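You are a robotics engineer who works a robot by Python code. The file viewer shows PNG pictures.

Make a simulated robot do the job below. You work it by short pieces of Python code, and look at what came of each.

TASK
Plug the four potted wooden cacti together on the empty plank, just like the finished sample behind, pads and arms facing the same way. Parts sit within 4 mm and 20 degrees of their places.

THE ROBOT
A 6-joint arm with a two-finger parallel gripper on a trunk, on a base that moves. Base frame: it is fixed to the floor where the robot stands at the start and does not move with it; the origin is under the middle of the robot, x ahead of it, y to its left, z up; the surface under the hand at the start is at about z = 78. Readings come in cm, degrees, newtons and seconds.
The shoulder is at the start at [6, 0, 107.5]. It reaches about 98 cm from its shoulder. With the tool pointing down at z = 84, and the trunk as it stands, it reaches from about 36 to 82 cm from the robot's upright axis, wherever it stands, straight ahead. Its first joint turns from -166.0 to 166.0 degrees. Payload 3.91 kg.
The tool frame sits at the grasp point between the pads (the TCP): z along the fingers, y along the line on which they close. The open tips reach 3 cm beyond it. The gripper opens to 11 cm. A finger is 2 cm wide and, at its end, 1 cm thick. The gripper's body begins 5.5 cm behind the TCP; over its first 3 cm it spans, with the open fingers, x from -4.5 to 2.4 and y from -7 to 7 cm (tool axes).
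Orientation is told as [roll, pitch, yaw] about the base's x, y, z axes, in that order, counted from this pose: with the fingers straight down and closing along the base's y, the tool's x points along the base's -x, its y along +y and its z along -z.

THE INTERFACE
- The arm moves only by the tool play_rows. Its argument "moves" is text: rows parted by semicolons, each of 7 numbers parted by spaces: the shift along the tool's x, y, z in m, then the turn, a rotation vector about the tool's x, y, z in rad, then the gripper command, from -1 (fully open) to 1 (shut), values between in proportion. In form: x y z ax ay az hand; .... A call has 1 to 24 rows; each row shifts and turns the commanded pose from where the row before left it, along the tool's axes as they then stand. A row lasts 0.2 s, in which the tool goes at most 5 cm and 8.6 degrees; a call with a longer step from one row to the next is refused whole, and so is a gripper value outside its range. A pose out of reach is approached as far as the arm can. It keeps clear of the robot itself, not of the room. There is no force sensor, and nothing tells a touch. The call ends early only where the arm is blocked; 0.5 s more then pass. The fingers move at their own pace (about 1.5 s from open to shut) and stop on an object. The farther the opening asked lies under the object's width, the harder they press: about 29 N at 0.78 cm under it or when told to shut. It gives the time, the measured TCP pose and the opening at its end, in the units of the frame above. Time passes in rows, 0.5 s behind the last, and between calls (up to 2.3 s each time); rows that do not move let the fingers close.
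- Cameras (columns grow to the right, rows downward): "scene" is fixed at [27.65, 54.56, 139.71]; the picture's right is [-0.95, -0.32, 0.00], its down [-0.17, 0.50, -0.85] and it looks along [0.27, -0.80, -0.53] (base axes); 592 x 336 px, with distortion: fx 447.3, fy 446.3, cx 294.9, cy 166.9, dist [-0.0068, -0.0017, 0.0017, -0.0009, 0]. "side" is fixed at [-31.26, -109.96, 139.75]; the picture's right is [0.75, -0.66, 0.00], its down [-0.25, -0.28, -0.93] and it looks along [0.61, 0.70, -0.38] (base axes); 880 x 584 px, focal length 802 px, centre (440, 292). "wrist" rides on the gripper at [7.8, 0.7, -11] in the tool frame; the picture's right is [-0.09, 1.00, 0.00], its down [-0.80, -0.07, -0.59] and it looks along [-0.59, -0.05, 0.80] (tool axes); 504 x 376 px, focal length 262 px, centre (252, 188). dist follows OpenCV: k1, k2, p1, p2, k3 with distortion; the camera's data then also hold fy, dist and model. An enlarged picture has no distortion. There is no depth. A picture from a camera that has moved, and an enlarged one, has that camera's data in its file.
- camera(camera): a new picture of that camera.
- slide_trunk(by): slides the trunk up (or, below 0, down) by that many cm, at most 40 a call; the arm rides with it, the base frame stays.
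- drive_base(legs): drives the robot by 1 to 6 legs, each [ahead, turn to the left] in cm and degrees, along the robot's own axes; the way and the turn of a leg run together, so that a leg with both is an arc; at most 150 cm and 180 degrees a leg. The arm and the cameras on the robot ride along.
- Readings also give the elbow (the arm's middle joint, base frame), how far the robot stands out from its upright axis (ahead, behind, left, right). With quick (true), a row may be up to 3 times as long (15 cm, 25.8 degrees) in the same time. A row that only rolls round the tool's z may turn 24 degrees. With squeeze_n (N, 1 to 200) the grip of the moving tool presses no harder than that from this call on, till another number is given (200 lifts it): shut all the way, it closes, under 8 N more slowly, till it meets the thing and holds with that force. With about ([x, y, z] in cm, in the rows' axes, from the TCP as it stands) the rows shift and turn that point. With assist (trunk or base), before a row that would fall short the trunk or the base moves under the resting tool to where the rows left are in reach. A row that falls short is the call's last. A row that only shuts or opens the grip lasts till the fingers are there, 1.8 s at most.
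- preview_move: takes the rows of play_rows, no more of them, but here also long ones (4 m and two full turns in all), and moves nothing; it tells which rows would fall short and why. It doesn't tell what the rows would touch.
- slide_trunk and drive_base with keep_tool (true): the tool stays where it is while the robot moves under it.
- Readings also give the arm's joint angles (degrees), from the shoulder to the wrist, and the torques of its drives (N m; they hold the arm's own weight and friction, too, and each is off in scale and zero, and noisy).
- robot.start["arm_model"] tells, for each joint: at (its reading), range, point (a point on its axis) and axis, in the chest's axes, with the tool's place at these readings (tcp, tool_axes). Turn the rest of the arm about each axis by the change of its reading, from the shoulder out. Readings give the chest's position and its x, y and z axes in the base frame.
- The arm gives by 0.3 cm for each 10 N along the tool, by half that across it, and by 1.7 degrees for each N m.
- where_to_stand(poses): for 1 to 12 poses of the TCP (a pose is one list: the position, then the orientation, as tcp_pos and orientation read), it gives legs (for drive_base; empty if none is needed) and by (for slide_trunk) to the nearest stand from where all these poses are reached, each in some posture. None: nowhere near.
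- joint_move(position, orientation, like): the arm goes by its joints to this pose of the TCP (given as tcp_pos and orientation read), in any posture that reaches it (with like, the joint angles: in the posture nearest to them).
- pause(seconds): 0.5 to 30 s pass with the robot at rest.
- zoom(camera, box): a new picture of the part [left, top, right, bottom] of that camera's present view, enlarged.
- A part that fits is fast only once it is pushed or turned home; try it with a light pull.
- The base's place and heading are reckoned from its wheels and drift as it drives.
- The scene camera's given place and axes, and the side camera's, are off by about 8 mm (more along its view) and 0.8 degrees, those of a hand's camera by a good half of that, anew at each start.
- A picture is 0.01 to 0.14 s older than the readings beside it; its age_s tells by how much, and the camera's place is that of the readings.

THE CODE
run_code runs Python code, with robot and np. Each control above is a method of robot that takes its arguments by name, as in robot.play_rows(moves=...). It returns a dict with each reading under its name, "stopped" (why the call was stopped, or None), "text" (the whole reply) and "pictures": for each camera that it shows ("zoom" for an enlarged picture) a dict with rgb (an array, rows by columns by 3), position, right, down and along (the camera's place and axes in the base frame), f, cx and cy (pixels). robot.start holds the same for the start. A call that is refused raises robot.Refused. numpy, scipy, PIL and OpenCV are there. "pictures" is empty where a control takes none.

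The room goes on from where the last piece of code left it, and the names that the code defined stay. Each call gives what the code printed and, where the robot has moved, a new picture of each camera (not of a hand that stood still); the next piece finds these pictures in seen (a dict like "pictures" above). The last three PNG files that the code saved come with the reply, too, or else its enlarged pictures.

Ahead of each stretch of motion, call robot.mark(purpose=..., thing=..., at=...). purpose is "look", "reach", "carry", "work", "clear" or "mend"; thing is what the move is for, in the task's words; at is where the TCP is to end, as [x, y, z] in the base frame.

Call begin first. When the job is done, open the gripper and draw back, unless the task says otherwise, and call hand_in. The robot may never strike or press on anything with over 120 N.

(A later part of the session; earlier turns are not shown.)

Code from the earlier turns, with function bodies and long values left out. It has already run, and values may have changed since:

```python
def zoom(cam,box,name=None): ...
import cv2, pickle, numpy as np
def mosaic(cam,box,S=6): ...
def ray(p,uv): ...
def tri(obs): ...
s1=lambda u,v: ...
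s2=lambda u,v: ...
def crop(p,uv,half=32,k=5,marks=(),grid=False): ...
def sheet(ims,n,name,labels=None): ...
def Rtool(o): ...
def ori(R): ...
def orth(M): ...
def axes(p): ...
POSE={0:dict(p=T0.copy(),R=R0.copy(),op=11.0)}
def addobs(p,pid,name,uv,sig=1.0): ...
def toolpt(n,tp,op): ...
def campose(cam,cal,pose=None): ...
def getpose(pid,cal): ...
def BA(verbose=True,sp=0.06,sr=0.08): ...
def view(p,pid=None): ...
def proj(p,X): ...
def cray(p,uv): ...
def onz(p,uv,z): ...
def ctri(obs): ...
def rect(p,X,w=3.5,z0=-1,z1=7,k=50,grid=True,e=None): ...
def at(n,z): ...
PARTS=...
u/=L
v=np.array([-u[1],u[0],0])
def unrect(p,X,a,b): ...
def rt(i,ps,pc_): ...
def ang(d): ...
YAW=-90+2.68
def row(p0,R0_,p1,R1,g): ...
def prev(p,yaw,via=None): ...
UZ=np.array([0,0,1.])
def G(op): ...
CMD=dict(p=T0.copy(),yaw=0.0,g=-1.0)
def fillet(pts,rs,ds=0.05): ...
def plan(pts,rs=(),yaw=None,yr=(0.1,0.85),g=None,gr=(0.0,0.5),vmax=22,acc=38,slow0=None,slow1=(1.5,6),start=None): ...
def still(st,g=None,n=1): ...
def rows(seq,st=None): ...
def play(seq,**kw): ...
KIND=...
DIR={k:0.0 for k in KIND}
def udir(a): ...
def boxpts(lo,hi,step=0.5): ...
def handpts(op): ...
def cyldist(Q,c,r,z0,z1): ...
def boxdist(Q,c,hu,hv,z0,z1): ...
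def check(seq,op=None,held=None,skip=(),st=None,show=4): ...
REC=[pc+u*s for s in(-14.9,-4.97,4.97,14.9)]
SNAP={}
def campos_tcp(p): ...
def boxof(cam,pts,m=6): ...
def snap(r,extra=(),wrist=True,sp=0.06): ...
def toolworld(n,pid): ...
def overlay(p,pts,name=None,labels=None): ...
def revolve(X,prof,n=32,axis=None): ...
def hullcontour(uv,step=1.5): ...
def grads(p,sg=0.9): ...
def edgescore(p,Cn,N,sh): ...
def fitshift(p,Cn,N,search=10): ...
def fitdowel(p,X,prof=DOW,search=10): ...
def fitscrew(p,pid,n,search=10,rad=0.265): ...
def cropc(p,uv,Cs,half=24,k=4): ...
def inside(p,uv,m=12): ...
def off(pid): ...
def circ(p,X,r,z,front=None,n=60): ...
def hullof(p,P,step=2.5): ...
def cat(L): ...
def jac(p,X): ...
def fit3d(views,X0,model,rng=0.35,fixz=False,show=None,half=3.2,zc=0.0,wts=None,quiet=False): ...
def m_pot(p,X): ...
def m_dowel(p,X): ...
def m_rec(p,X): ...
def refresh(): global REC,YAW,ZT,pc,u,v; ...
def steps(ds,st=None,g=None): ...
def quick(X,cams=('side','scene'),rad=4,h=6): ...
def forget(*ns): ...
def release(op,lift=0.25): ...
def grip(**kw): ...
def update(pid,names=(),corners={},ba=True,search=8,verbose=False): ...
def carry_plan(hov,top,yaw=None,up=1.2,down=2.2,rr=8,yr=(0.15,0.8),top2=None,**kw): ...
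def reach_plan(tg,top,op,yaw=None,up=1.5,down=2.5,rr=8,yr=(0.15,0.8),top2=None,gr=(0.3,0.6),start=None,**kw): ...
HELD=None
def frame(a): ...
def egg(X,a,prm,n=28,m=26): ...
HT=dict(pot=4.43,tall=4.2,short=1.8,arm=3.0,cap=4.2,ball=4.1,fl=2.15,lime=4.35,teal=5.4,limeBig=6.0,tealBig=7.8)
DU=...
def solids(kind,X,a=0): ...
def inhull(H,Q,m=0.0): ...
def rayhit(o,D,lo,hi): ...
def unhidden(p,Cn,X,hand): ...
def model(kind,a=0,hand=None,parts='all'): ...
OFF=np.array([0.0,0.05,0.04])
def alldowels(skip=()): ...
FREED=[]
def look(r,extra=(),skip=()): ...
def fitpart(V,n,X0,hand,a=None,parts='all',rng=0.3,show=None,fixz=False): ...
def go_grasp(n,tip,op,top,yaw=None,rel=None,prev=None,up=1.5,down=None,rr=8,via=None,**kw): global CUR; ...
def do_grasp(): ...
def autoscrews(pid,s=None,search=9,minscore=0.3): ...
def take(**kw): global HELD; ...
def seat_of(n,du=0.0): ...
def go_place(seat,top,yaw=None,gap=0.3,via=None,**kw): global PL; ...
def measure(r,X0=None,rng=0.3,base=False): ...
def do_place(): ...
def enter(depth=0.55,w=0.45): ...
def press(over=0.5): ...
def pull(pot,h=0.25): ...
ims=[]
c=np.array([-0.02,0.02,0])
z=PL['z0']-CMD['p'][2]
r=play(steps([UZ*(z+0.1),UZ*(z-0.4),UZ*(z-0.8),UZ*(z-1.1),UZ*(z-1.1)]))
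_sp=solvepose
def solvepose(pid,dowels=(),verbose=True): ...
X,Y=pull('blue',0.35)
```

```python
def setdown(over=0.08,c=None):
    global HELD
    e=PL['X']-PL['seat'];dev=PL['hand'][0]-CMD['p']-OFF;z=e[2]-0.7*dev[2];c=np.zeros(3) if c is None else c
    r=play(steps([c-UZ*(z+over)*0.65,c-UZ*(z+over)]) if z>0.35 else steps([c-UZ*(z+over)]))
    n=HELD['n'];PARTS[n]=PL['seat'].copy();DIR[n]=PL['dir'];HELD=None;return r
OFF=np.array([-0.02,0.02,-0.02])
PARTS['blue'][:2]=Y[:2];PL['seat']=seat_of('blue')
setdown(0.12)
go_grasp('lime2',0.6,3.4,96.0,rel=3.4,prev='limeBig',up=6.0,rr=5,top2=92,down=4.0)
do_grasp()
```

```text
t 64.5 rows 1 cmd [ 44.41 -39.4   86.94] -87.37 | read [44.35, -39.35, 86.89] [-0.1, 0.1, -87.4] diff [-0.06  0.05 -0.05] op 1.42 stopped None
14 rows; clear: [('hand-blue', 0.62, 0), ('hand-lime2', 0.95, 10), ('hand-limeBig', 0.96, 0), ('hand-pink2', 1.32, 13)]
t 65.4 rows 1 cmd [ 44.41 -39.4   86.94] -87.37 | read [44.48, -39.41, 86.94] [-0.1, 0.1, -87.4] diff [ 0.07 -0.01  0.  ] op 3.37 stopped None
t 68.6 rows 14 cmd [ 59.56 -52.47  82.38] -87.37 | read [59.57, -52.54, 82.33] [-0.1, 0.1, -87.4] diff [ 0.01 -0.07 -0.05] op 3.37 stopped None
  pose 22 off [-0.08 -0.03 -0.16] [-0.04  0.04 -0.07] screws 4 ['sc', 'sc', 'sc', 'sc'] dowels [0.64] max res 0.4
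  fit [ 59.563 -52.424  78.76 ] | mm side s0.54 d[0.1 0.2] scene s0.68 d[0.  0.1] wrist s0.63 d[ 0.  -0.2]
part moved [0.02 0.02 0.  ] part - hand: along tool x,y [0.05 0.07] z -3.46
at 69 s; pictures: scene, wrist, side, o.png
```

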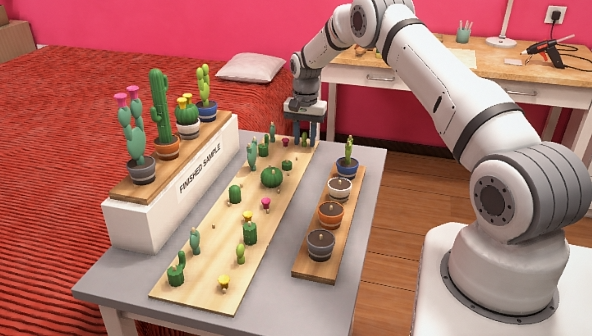

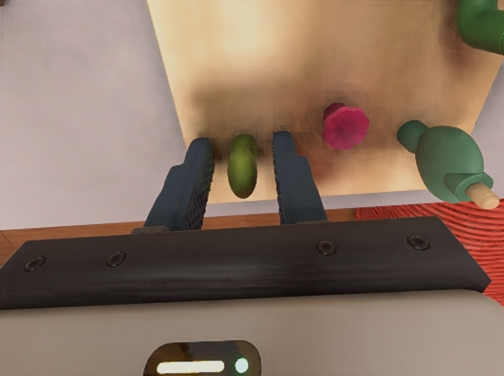

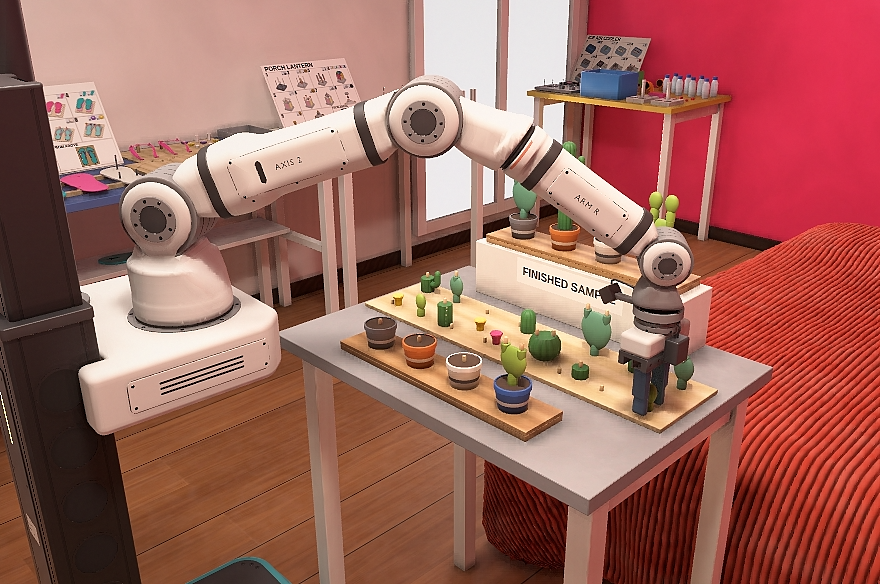

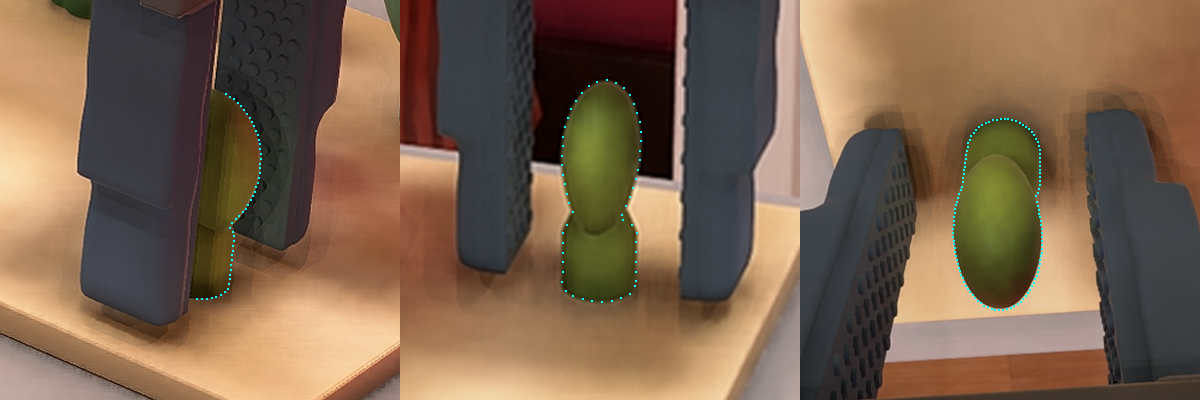

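```python
def survey(n,cams=('side','scene'),hand=None,name='s.png'):
    k_=KIND[n];V=quick(PARTS[n],cams,3.2,HT[k_]+1.8);sh=[]
    def md(p,Y):
        Cn,N=m_dowel(p,Y)
        if hand is not None:
            ok=unhidden(p,Cn,Y,hand)
            return (Cn[ok],N[ok]) if ok.sum()>6 else (np.array([[2.,2]]*3),np.array([[1.,0]]*3))
        return Cn,N
    D=[fit3d(V,seat_of(n,du)+0.5*UZ,md,0.25,show=sh,half=1.6,fixz=len(cams)==1) for du in DU[k_]]
    X=np.mean(D,0)-UZ*(HT[k_]+0.5);print('survey',n,'moved',(X-PARTS[n]).round(2),end=' ')
    if len(D)==2:
        a=float(ang(D[1]-D[0]));print('dir',round(a,1),'dz',(D[1][2]-D[0][2]).round(2),'dist',np.linalg.norm(D[1]-D[0]).round(2),end=' ');DIR[n]=a
    print();PARTS[n]=X
    for p in V:
        c_=proj(p,X+UZ*HT[k_]*0.2);h=np.linalg.norm(jac(p,X),axis=1).max()*(HT[k_]*0.8+3);sh.append(crop(p,c_,h,200/h))
    sheet([cv2.resize(i,(300,300),interpolation=cv2.INTER_AREA) for i in sh],6,name)
survey('limeBig')
take()
go_place(seat_of('limeBig',1.5),98.0,rr=7,up=1.5,down=1.8)
do_place();FREED.append(HELD['home']+0.46*UZ)
```

```text
fit [ 44.268 -37.793  89.867] | mm side s0.61 d[0. 0.] scene s0.65 d[0. 0.]
  fit [ 44.416 -40.791  89.867] | mm side s0.63 d[0. 0.] scene s0.73 d[ 0.1 -0. ]
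survey limeBig moved [-0.08  0.1  -0.01] dir 0.2 dz 0.0 dist 3.0 
t 69.6 rows 1 cmd [ 59.56 -52.47  82.38] -87.37 | read [59.6, -52.55, 82.3] [-0.1, 0.1, -87.4] diff [ 0.04 -0.08 -0.08] op 1.43 stopped None
13 rows; clear: [('part-limeBig', 0.48, 12), ('hand-limeBig', 0.86, 12), ('hand-pink2', 2.15, 0), ('part-pink2', 3.43, 0), ('hand-teal2', 3.67, 0)]
t 72.5 rows 13 cmd [ 44.44 -40.86  94.15] -87.37 | read [44.61, -40.83, 93.98] [-0.1, 0.1, -87.4] diff [ 0.17  0.03 -0.17] op 1.43 stopped None
  pose 23 off [0.04 0.07 0.02] [-0.15  0.08 -0.08] screws 4 ['sc', 'sc', 'sc', 'sc'] dowels [0.58, 0.53, 0.68, 0.67] max res 0.4
  fit [ 44.475 -40.74   90.663] | mm side s0.71 d[ 0.1 -0.1] scene s0.48 d[ 0.2 -0.2] wrist s0.59 d[-0.1 -0.2]
  fit [ 44.475 -40.728  90.663] | mm side s0.74 d[ 0.3 -0.3] scene s0.44 d[ 0.  -0.3] wrist s0.54 d[-0.1 -0.1]
  base - whole [0.   0.01 0.  ]
part - seat [0.06 0.05 1.3 ] slip in hand [ 0.   -0.   -0.04]
  fit [ 44.399 -40.79   89.867] | mm side s0.60 d[ 0.2 -0.3] scene s0.61 d[-0.  0.] wrist s0.38 d[0. 0.]
dowel - expected [-0.02  0.    0.  ]
at 73 s; pictures: scene, wrist, side, s.png, o.png
```

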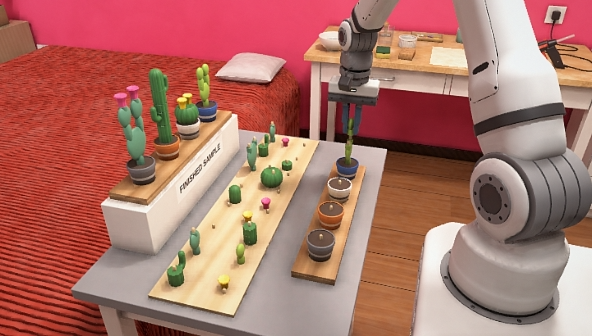

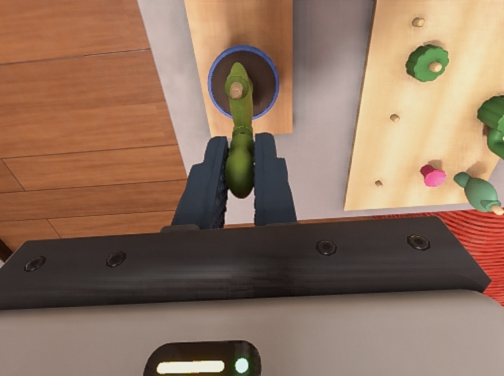

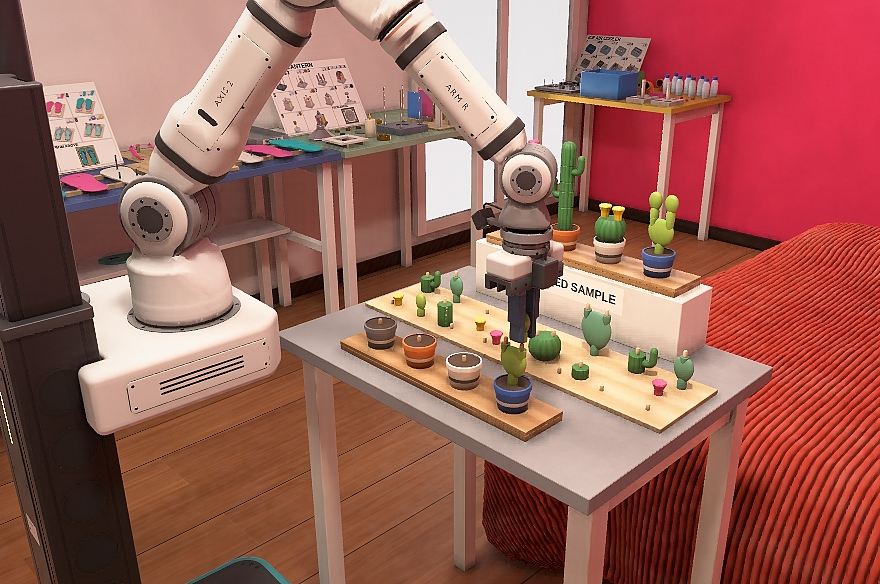

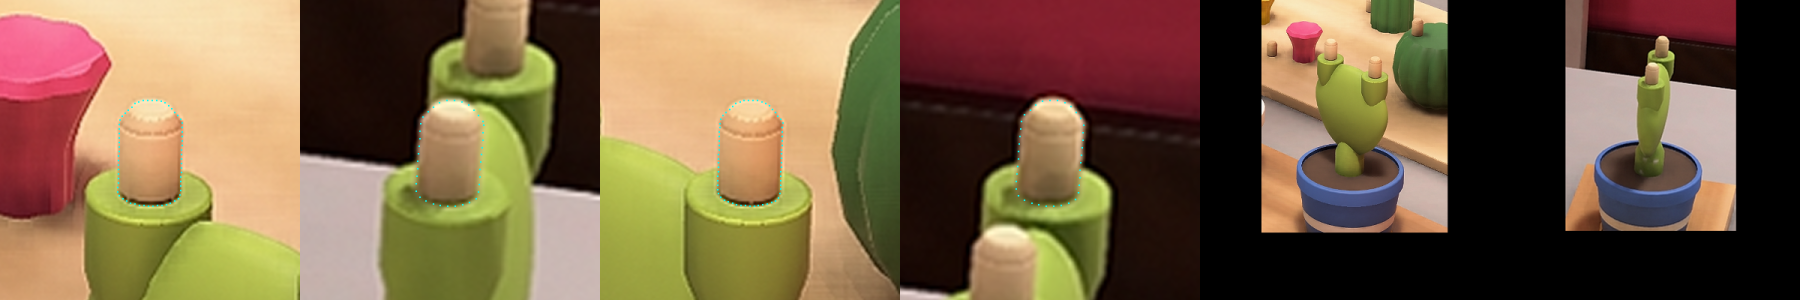

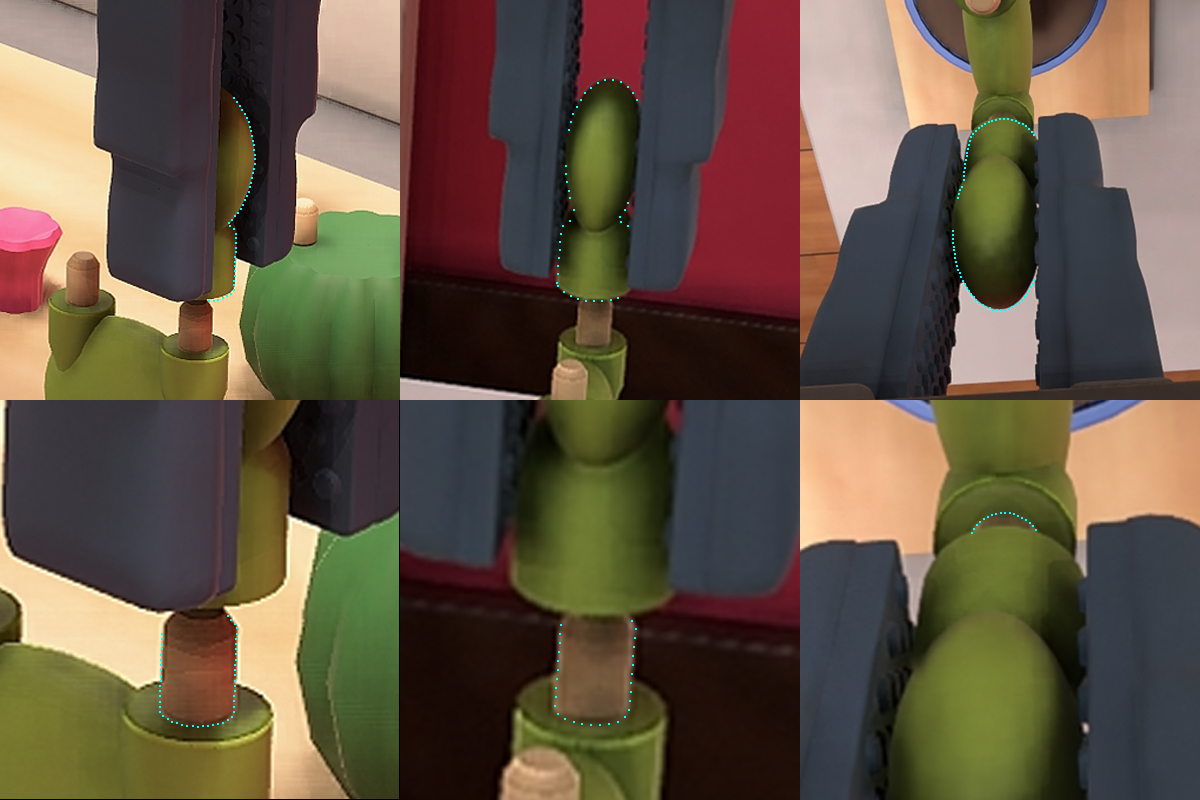

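```python
def plug(over=0.06,depth=0.5):
    X=enter(depth)
    e=X-PL['seat'];slip=X-PL['hand'][0]-PL['ho']
    assert e[2]<depth+0.2 and abs(slip[2])<0.15 and np.linalg.norm(e[:2])<0.22,'not in'
    n=HELD['n'];r=setdown(over)
    hand,V=look(r,extra=[PL['seat']+[3,3,-4],PL['seat']+[-3,-3,-4]],skip=[n]);sh=[]
    X=fitpart(V,n,PL['seat'],hand,a=PL['dir'],show=sh);print('SET: part - seat',(X-PL['seat']).round(2));sheet(PL['sh']+sh,3,'o.png')
plug()
```

```text
correct [-0.03 -0.03 -0.  ]
t 73.5 rows 3 cmd [ 44.41 -40.89  93.38] -87.37 | read [44.55, -40.89, 93.09] [-0.1, 0.1, -87.4] diff [ 0.14 -0.   -0.29] op 1.43 stopped None
  pose 24 off [-0.01  0.05 -0.08] [-0.13  0.06 -0.07] screws 4 ['sc', 'sc', 'sc', 'sc'] dowels [0.57, 0.56, 0.57, 0.69, 0.65] max res 0.7
  fit [ 44.394 -40.775  89.798] | mm side s0.70 d[ 0.1 -0.1] scene s0.49 d[ 0.  -0.2] wrist s0.59 d[-0.1 -0.1]
part - seat [-0.02  0.01  0.43] slip in hand [ 0.    0.01 -0.04]
t 74.2 rows 2 cmd [ 44.41 -40.89  92.85] -87.37 | read [44.6, -40.88, 92.79] [-0.1, 0.1, -87.4] diff [ 0.19  0.01 -0.06] op 1.43 stopped None
  pose 25 off [0.01 0.05 0.03] [-0.13  0.05 -0.09] screws 4 ['sc', 'sc', 'sc', 'sc'] dowels [0.59, 0.55, 0.57, 0.68, 0.63] max res 0.6
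  fit [ 44.404 -40.802  89.343] | mm side s0.65 d[ 0. -0.] scene s0.41 d[ 0.  -0.1] wrist s0.55 d[-0.1 -0.1]
SET: part - seat [-0.01 -0.01 -0.02]
at 74 s; pictures: scene, wrist, side, o.png
```

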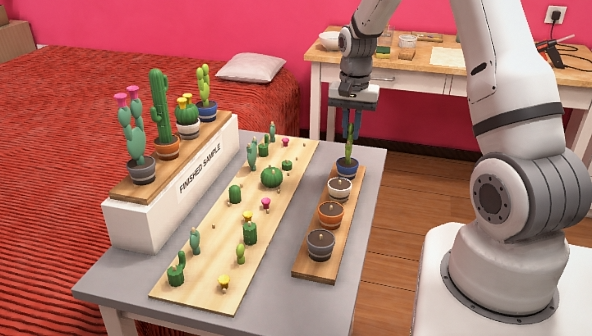

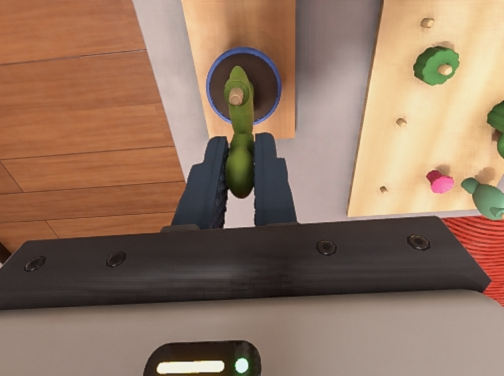

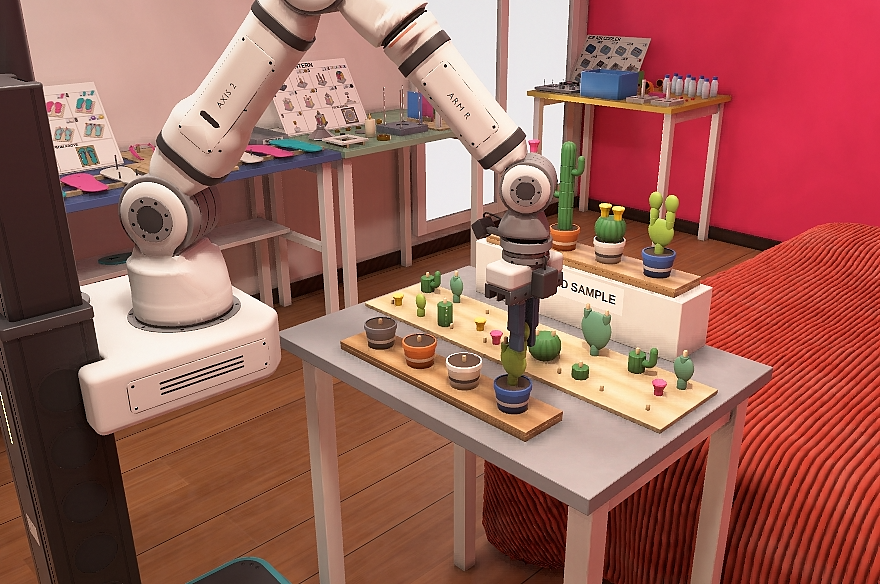

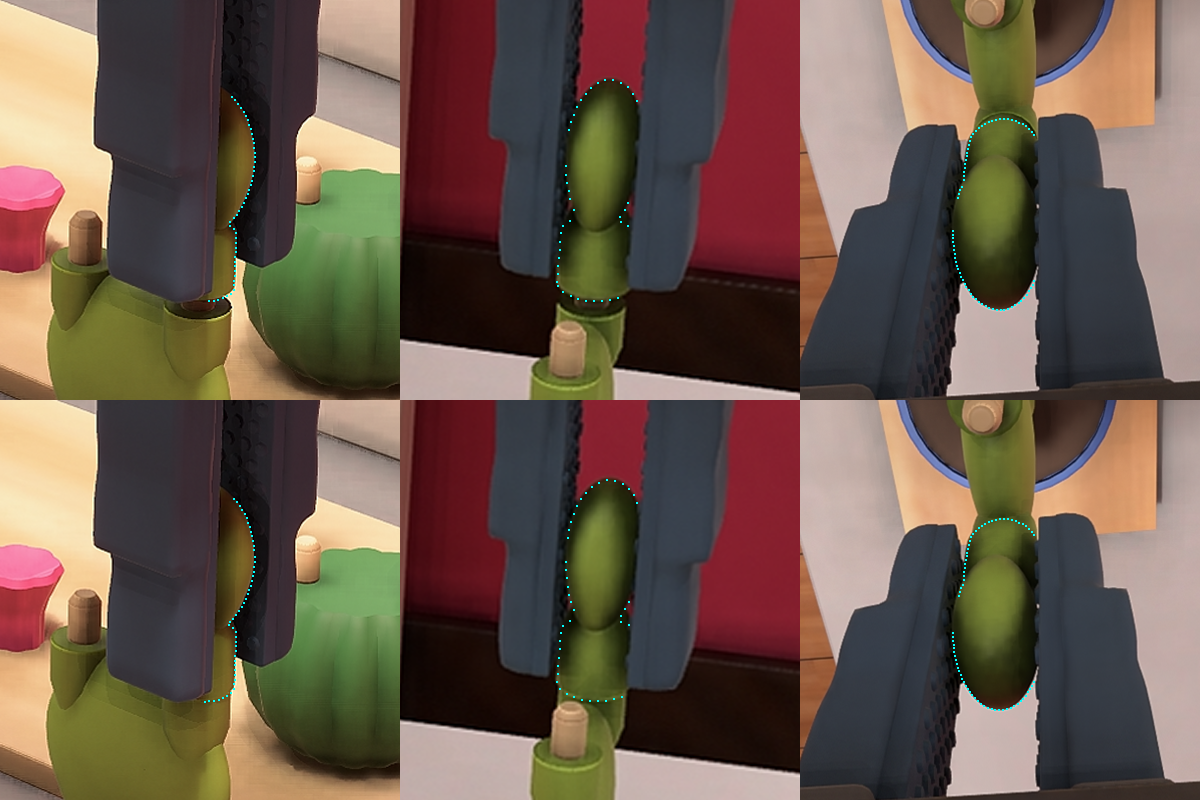

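```python
go_grasp('lime1',0.6,3.4,100.0,rel=3.4,prev='lime2',up=4.0,rr=12,top2=93,down=4.0)
do_grasp()
def survey1(n,du,hand=None,cams=('side','scene'),name='s.png',rad=4,h=(8,5)):
    S=seat_of(n,du);pts=[S+np.array([a,b,c]) for a in(-rad,rad) for b in(-rad,rad) for c in(-h[0],h[1])];V=[mosaic(c,boxof(c,pts,1)) for c in cams];sh=[]
    D=fit3d(V,S+0.5*UZ,m_dowel,0.3,show=sh,half=1.6,fixz=len(cams)==1);print('seat moved',(D-0.5*UZ-S).round(2))
    for p in V:
        c_=proj(p,S-UZ*(h[0]-h[1])/2);hh=np.linalg.norm(jac(p,S),axis=1).max()*(h[0]+h[1])/2*1.1;sh.append(crop(p,c_,hh,200/hh))
    sheet(sh,4,name);return D-0.5*UZ
SEAT=survey1('limeBig',-1.5)
```

```text
17 rows; clear: [('hand-lime2', 0.94, 2), ('hand-lime1', 0.95, 13), ('hand-limeBig', 1.22, 0), ('hand-teal1', 3.47, 16)]
t 74.9 rows 1 cmd [ 44.41 -40.89  92.85] -87.37 | read [44.6, -40.87, 92.76] [-0.1, 0.1, -87.4] diff [ 0.19  0.02 -0.09] op 3.4 stopped None
t 78.8 rows 17 cmd [57.29 -3.26 82.38] -87.37 | read [57.5, -3.38, 82.2] [-0.1, 0.1, -87.4] diff [ 0.21 -0.12 -0.18] op 3.4 stopped None
  pose 26 off [ 0.06 -0.06 -0.08] [ 0.    0.07 -0.03] screws 2 ['sc', 'sc'] dowels [0.64] max res 0.5
  fit [57.282 -3.229 78.76 ] | mm side s0.68 d[0.1 0.3] scene s0.66 d[0.1 0.1] wrist s0.73 d[ 0.1 -0.2]
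part moved [0.01 0.01 0.  ] part - hand: along tool x,y [ 0.07 -0.08] z -3.54
  fit [ 44.268 -37.806  89.867] | mm side s0.62 d[-0.  -0.1] scene s0.67 d[0. 0.]
seat moved [ 0.   -0.01  0.  ]
at 79 s; pictures: scene, wrist, side, o.png, s.png
```

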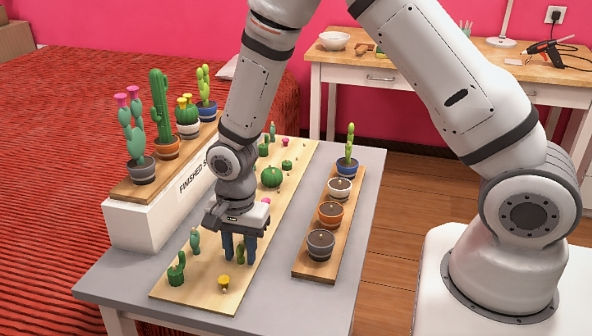

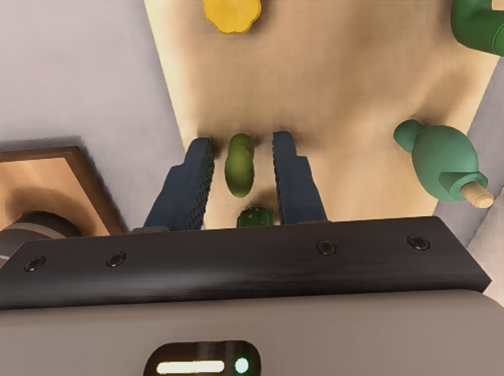

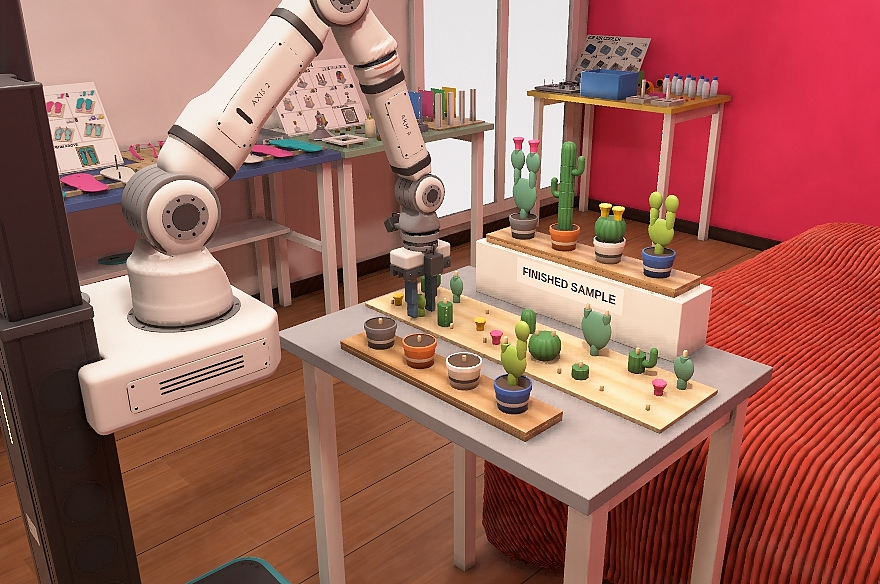

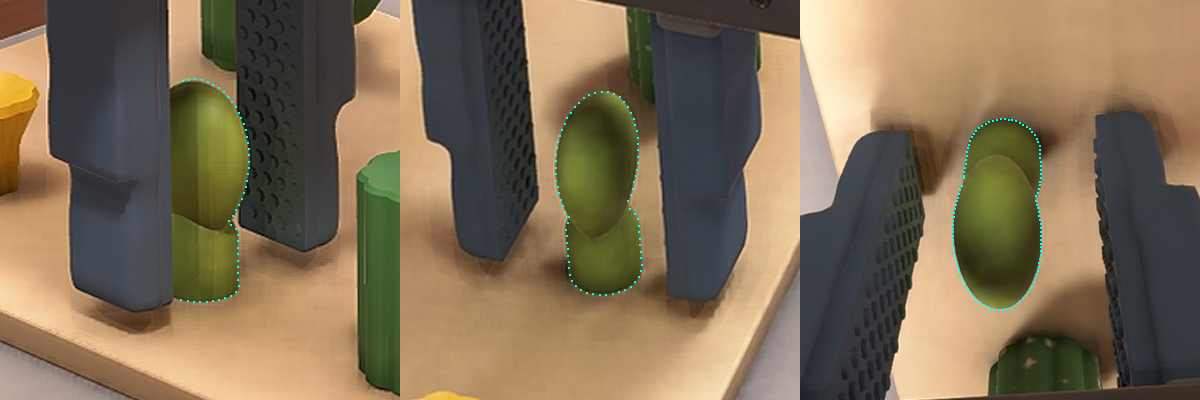

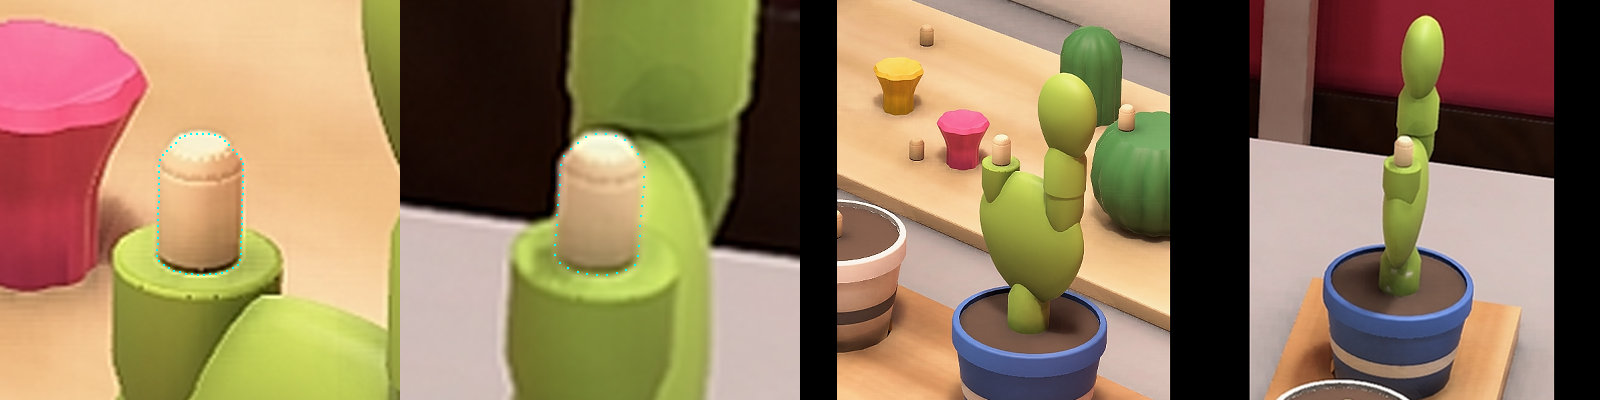

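```python
take()
go_place(SEAT,94.0,top2=100.5,rr=10,up=3.0,down=3.0)
do_place();FREED.append(HELD['home']+0.46*UZ)
```

```text
t 79.5 rows 1 cmd [57.29 -3.26 82.38] -87.37 | read [57.49, -3.34, 82.18] [-0.1, 0.1, -87.4] diff [ 0.2  -0.08 -0.2 ] op 1.39 stopped None
17 rows; clear: [('part-limeBig', 0.47, 16), ('part-lime2', 0.61, 16), ('hand-lime2', 0.86, 14), ('hand-limeBig', 0.92, 16), ('part-tall', 3.64, 0)]
t 83.3 rows 17 cmd [ 44.29 -37.9   94.23] -87.37 | read [44.39, -37.98, 94.05] [-0.1, 0.1, -87.4] diff [ 0.1  -0.08 -0.18] op 1.38 stopped None
  pose 27 off [ 0.   -0.   -0.03] [-0.15  0.07 -0.09] screws 4 ['sc', 'sc', 'sc', 'sc'] dowels [0.51, 0.57, 0.59, 0.67, 0.71] max res 0.4
  fit [ 44.302 -37.87   90.646] | mm side s0.69 d[ 0.1 -0. ] scene s0.53 d[ 0.1 -0.2] wrist s0.45 d[-0.2 -0.1]
  fit [ 44.29  -37.882  90.646] | mm side s0.69 d[ 0.3 -0.4] scene s0.53 d[-0.1 -0.2] wrist s0.46 d[-0.1 -0.2]
  base - whole [-0.01 -0.01  0.  ]
part - seat [ 0.03 -0.06  1.28] slip in hand [ 0.01 -0.04 -0.01]
  fit [ 44.268 -37.789  89.867] | mm side s0.57 d[-0.1 -0.4] scene s0.67 d[-0.  -0.5] wrist s0.56 d[-0.  0.]
dowel - expected [0.   0.02 0.  ]
at 83 s; pictures: scene, wrist, side, o.png
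```

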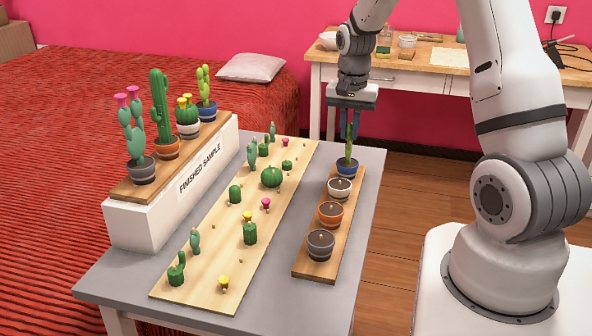

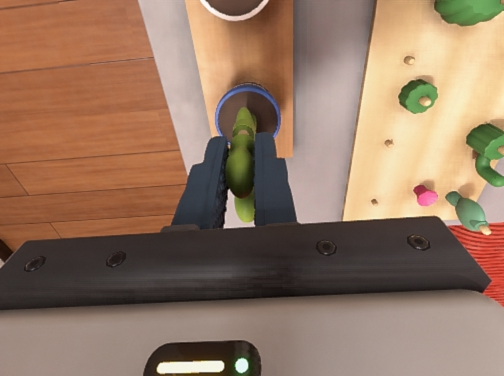

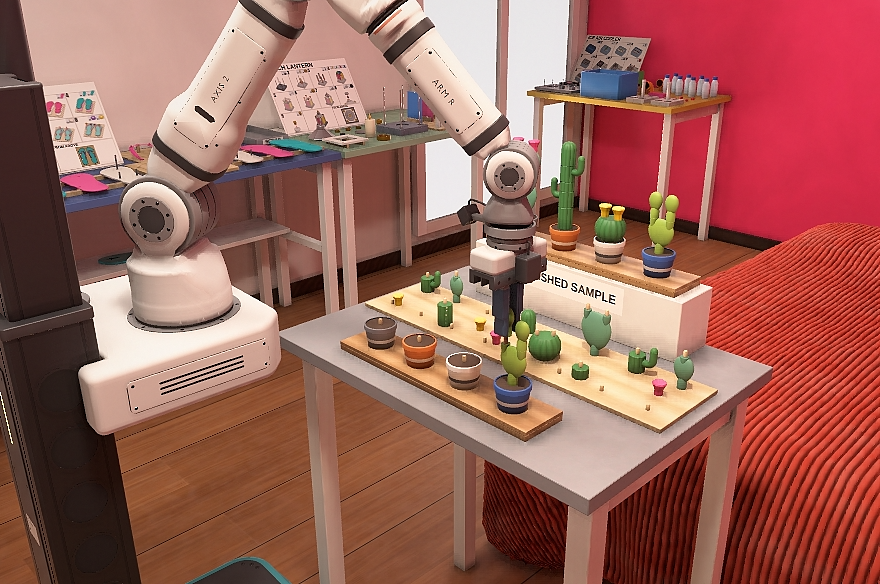

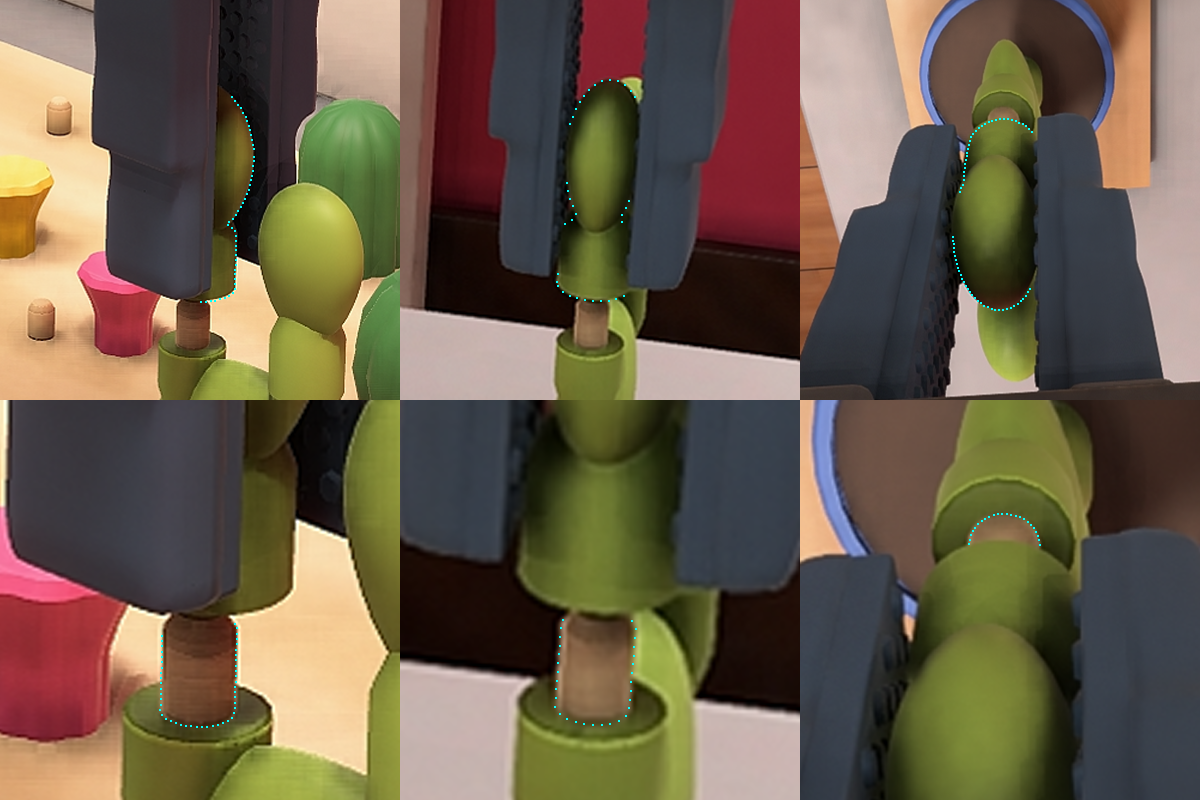

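```python
plug()
go_grasp('ball',1.1,7.2,99.5,yaw=YAW+DIR['ball'],rel=3.4,prev='lime1',up=4.0,rr=7,top2=93,down=3.2,yr=(0.25,0.8),gr=(0.28,0.5))
```

```text
correct [-0.02  0.05 -0.  ]
t 84.1 rows 3 cmd [ 44.27 -37.85  93.44] -87.37 | read [44.44, -37.89, 93.27] [-0.1, 0.1, -87.4] diff [ 0.17 -0.04 -0.17] op 1.38 stopped None
  pose 28 off [ 0.08 -0.01  0.02] [-0.05  0.02 -0.1 ] screws 4 ['sc', 'sc', 'sc', 'sc'] dowels [0.56, 0.56, 0.58, 0.68, 0.7] max res 0.7
  fit [ 44.341 -37.835  89.9  ] | mm side s0.65 d[ 0.1 -0.2] scene s0.51 d[ 0.1 -0.1] wrist s0.47 d[-0.  -0.1]
part - seat [ 0.07 -0.03  0.53] slip in hand [ 0.   -0.05 -0.02]
t 84.9 rows 2 cmd [ 44.27 -37.85  92.88] -87.37 | read [44.54, -37.9, 92.81] [-0.1, 0.1, -87.4] diff [ 0.27 -0.05 -0.07] op 1.38 stopped None
  pose 29 off [ 0.11  0.02 -0.  ] [-0.06  0.06 -0.06] screws 4 ['sc', 'sc', 'sc', 'sc'] dowels [0.57, 0.58, 0.67, 0.7] max res 0.4
  fit [ 44.366 -37.806  89.305] | mm side s0.62 d[ 0. -0.] scene s0.35 d[0.  0.1] wrist s0.36 d[ 0. -0.]
SET: part - seat [ 0.1   0.   -0.06]
14 rows; clear: [('hand-lime1', 0.8, 4), ('hand-ball', 0.85, 13), ('hand-limeBig', 1.24, 0), ('hand-e5', 1.37, 13)]
at 85 s; pictures: scene, wrist, side, o.png
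```

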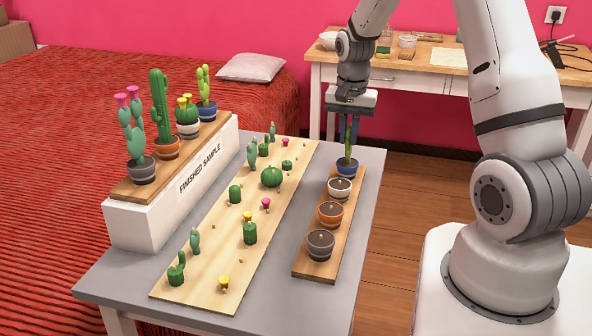

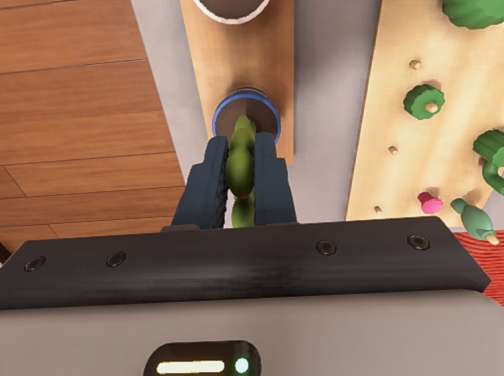

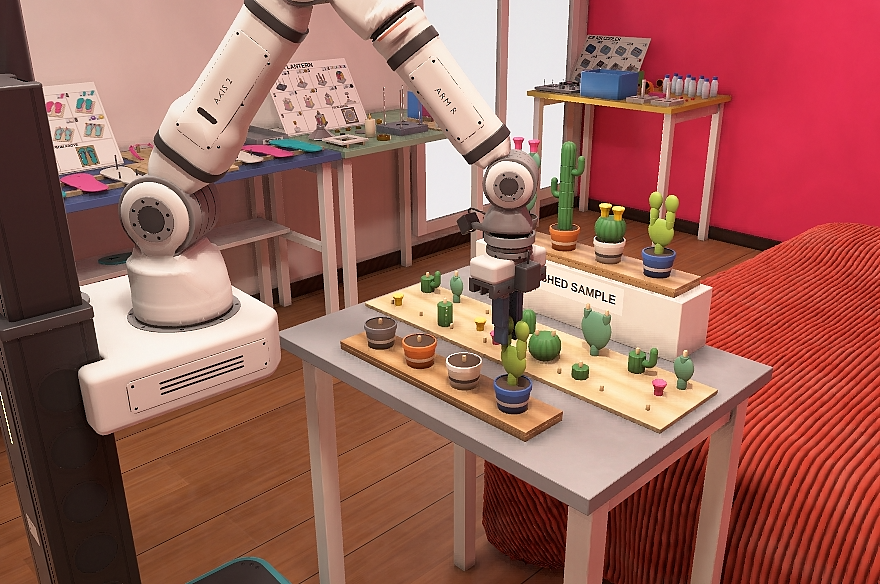

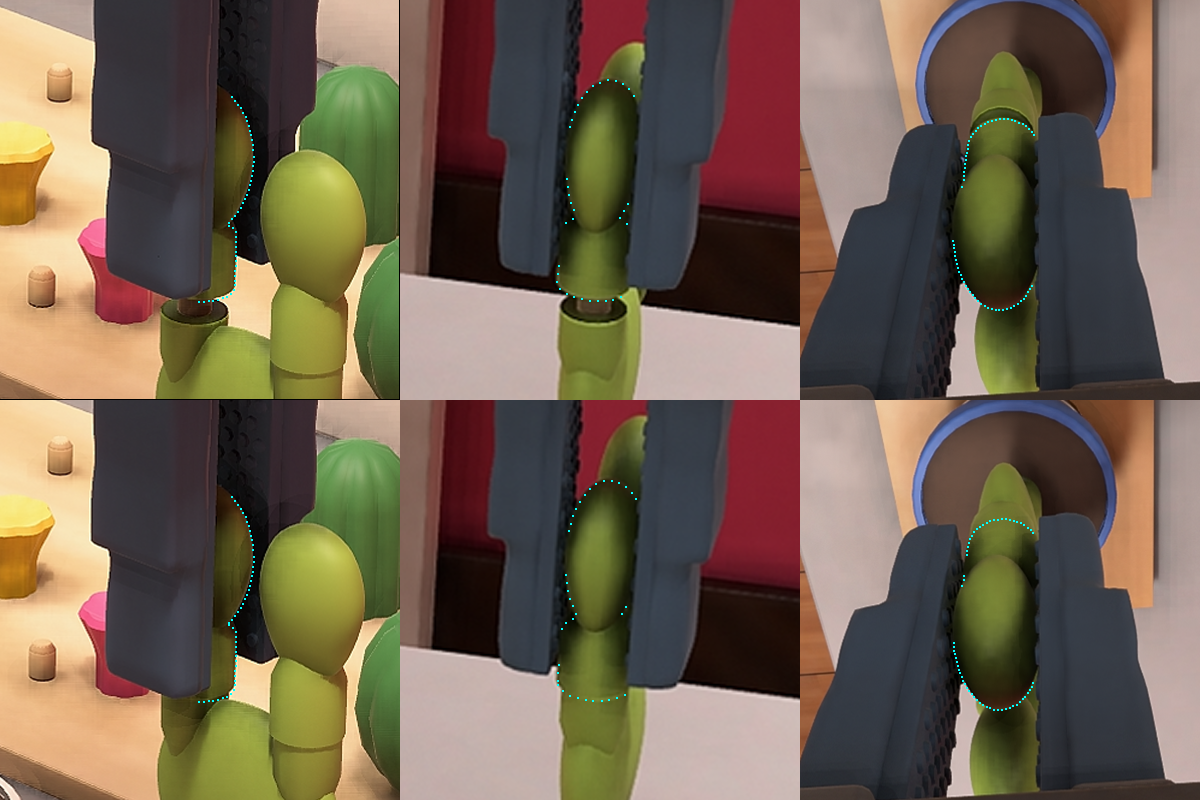

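```python
go_grasp('ball',1.1,7.2,100.0,yaw=YAW+DIR['ball'],rel=3.4,prev='lime1',up=4.5,rr=7,top2=93,down=3.2,yr=(0.25,0.8),gr=(0.28,0.5))
do_grasp()
V=quick(PARTS['blue'],rad=4,h=16);sh=[]
for n in('limeBig','lime1','lime2'):
    X=fit3d(V,PARTS[n],model(KIND[n],DIR[n]),0.25);print(n,(X-REC[3]).round(2),((X-REC[3])@u).round(2),((X-REC[3])@v).round(2))
sheet([rect(p,REC[3],w=4,z0=-1,z1=16,k=40) for p in V],2,'s.png')
```

```text
14 rows; clear: [('hand-ball', 0.85, 13), ('hand-lime1', 0.92, 2), ('hand-limeBig', 1.24, 0), ('hand-e5', 1.37, 13)]
t 85.7 rows 1 cmd [ 44.27 -37.85  92.88] -87.37 | read [44.49, -37.94, 92.7] [-0.1, 0.1, -87.4] diff [ 0.22 -0.09 -0.18] op 3.41 stopped None
t 89.0 rows 14 cmd [ 61.23 -30.66  82.88] -50.25 | read [61.41, -30.76, 82.78] [-0.2, 0.2, -50.2] diff [ 0.18 -0.1  -0.1 ] op 7.23 stopped None
  pose 30 off [ 0.14 -0.05 -0.07] [-0.12  0.08 -0.  ] screws 6 ['si', 'si', 'sc', 'sc', 'sc', 'sc'] dowels [0.45, 0.69, 0.57] max res 1.9
  fit [ 61.205 -30.644  78.76 ] | mm side s0.46 d[-0. -0.] scene s0.56 d[ 0.  -0.5] wrist s0.38 d[0.1 0.2]
part moved [0. 0. 0.] part - hand: along tool x,y [ 0.15 -0.07] z -4.05
  fit [ 44.342 -39.304  83.367] | mm side s0.31 d[ 0.  -0.1] scene s0.34 d[0.  0.1]
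limeBig [-0.08  0.06  4.43] -0.06 -0.08
  fit [ 44.364 -37.794  89.367] | mm side s0.65 d[0. 0.] scene s0.60 d[-0.  -0.1]
lime1 [-0.06  1.57 10.43] -1.57 0.01
  fit [ 44.357 -40.79   89.355] | mm side s0.69 d[0. 0.] scene s0.53 d[ 0.  -0.2]
lime2 [-0.07 -1.43 10.41] 1.42 -0.13
at 89 s; pictures: scene, wrist, side, o.png, s.png
```

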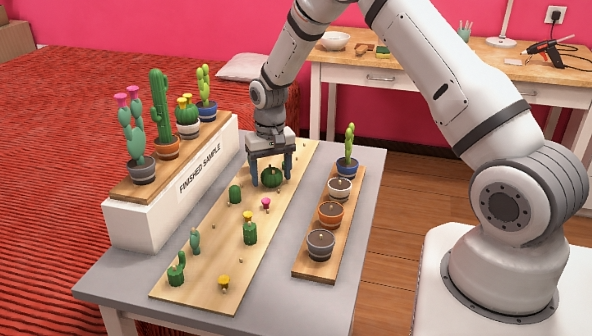

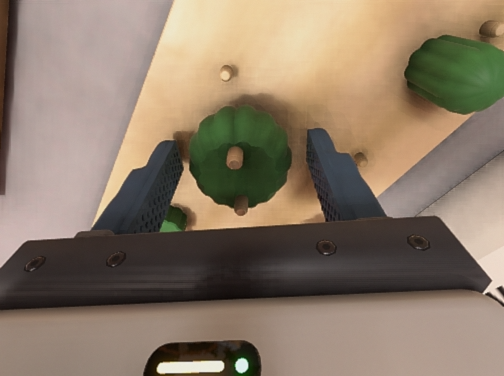

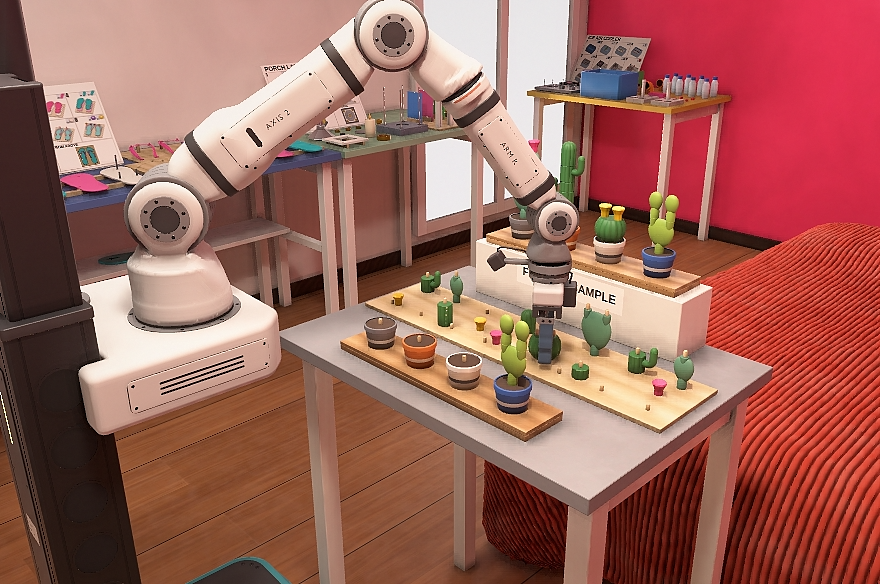

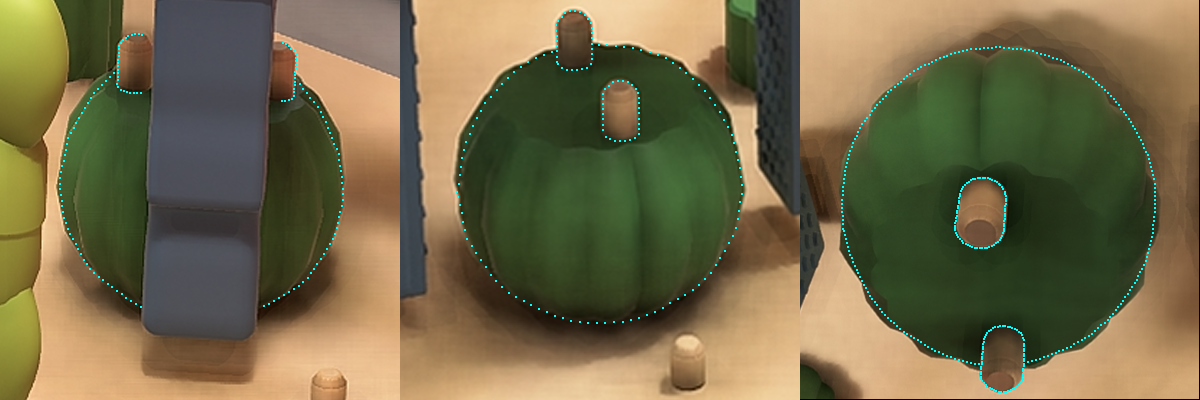

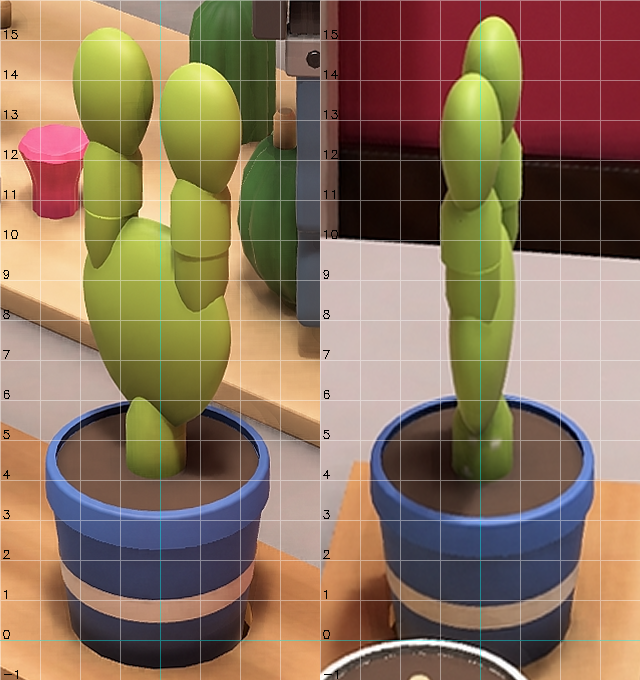

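```python
PARTS['limeBig']=np.array([44.342,-39.304,83.367]);PARTS['lime1']=np.array([44.364,-37.794,89.367]);PARTS['lime2']=np.array([44.357,-40.79,89.36]);DIR['limeBig']=-2.5
OFF=np.array([0.03,0.01,-0.03])
take()
go_place(seat_of('white'),92.5,yaw=YAW,rr=7,up=1.3,down=1.8,yr=(0.12,0.65))
do_place()
```

```text
t 90.1 rows 1 cmd [ 61.23 -30.66  82.88] -50.25 | read [61.45, -30.79, 82.76] [-0.2, 0.2, -50.3] diff [ 0.22 -0.13 -0.12] op 5.46 stopped None
13 rows; clear: [('part-white', 0.74, 12), ('part-e4', 1.02, 0), ('hand-e5', 1.9, 0), ('hand-white', 2.2, 12), ('hand-tealBig', 2.27, 0)]
t 93.2 rows 13 cmd [ 43.96 -29.51  88.76] -87.37 | read [44.21, -29.55, 88.57] [0.0, 0.0, -87.3] diff [ 0.25 -0.04 -0.19] op 0.0 stopped None
  pose 31 off [ 0.02 -0.02 -0.06] [0.02 0.02 0.03] screws 4 ['sc', 'sc', 'sc', 'sc'] dowels [0.49, 0.55] max res 0.3
  fit [ 44.214 -29.358  84.377] | mm side s0.07 d[0.3 0.1] scene s0.08 d[0.7 1.2] wrist s0.10 d[ 0.  -0.8]
  fit [ 44.226 -29.346  84.377] | mm side s0.07 d[0.3 0.2] scene s0.08 d[0.8 1.1] wrist s0.10 d[-0.1 -0.7]
  base - whole [0.01 0.01 0.  ]
part - seat [ 0.23 -0.02  1.  ] slip in hand [ 0.25  0.01 -0.28]
  fit [ 43.98  -29.361  83.879] | mm side s0.45 d[-0.1 -0.1] scene s0.48 d[-0.1 -0.5] wrist s0.07 d[-0.1 -0.3]
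dowel - expected [ 0.   -0.02  0.  ]
at 93 s; pictures: scene, wrist, side, o.png
```

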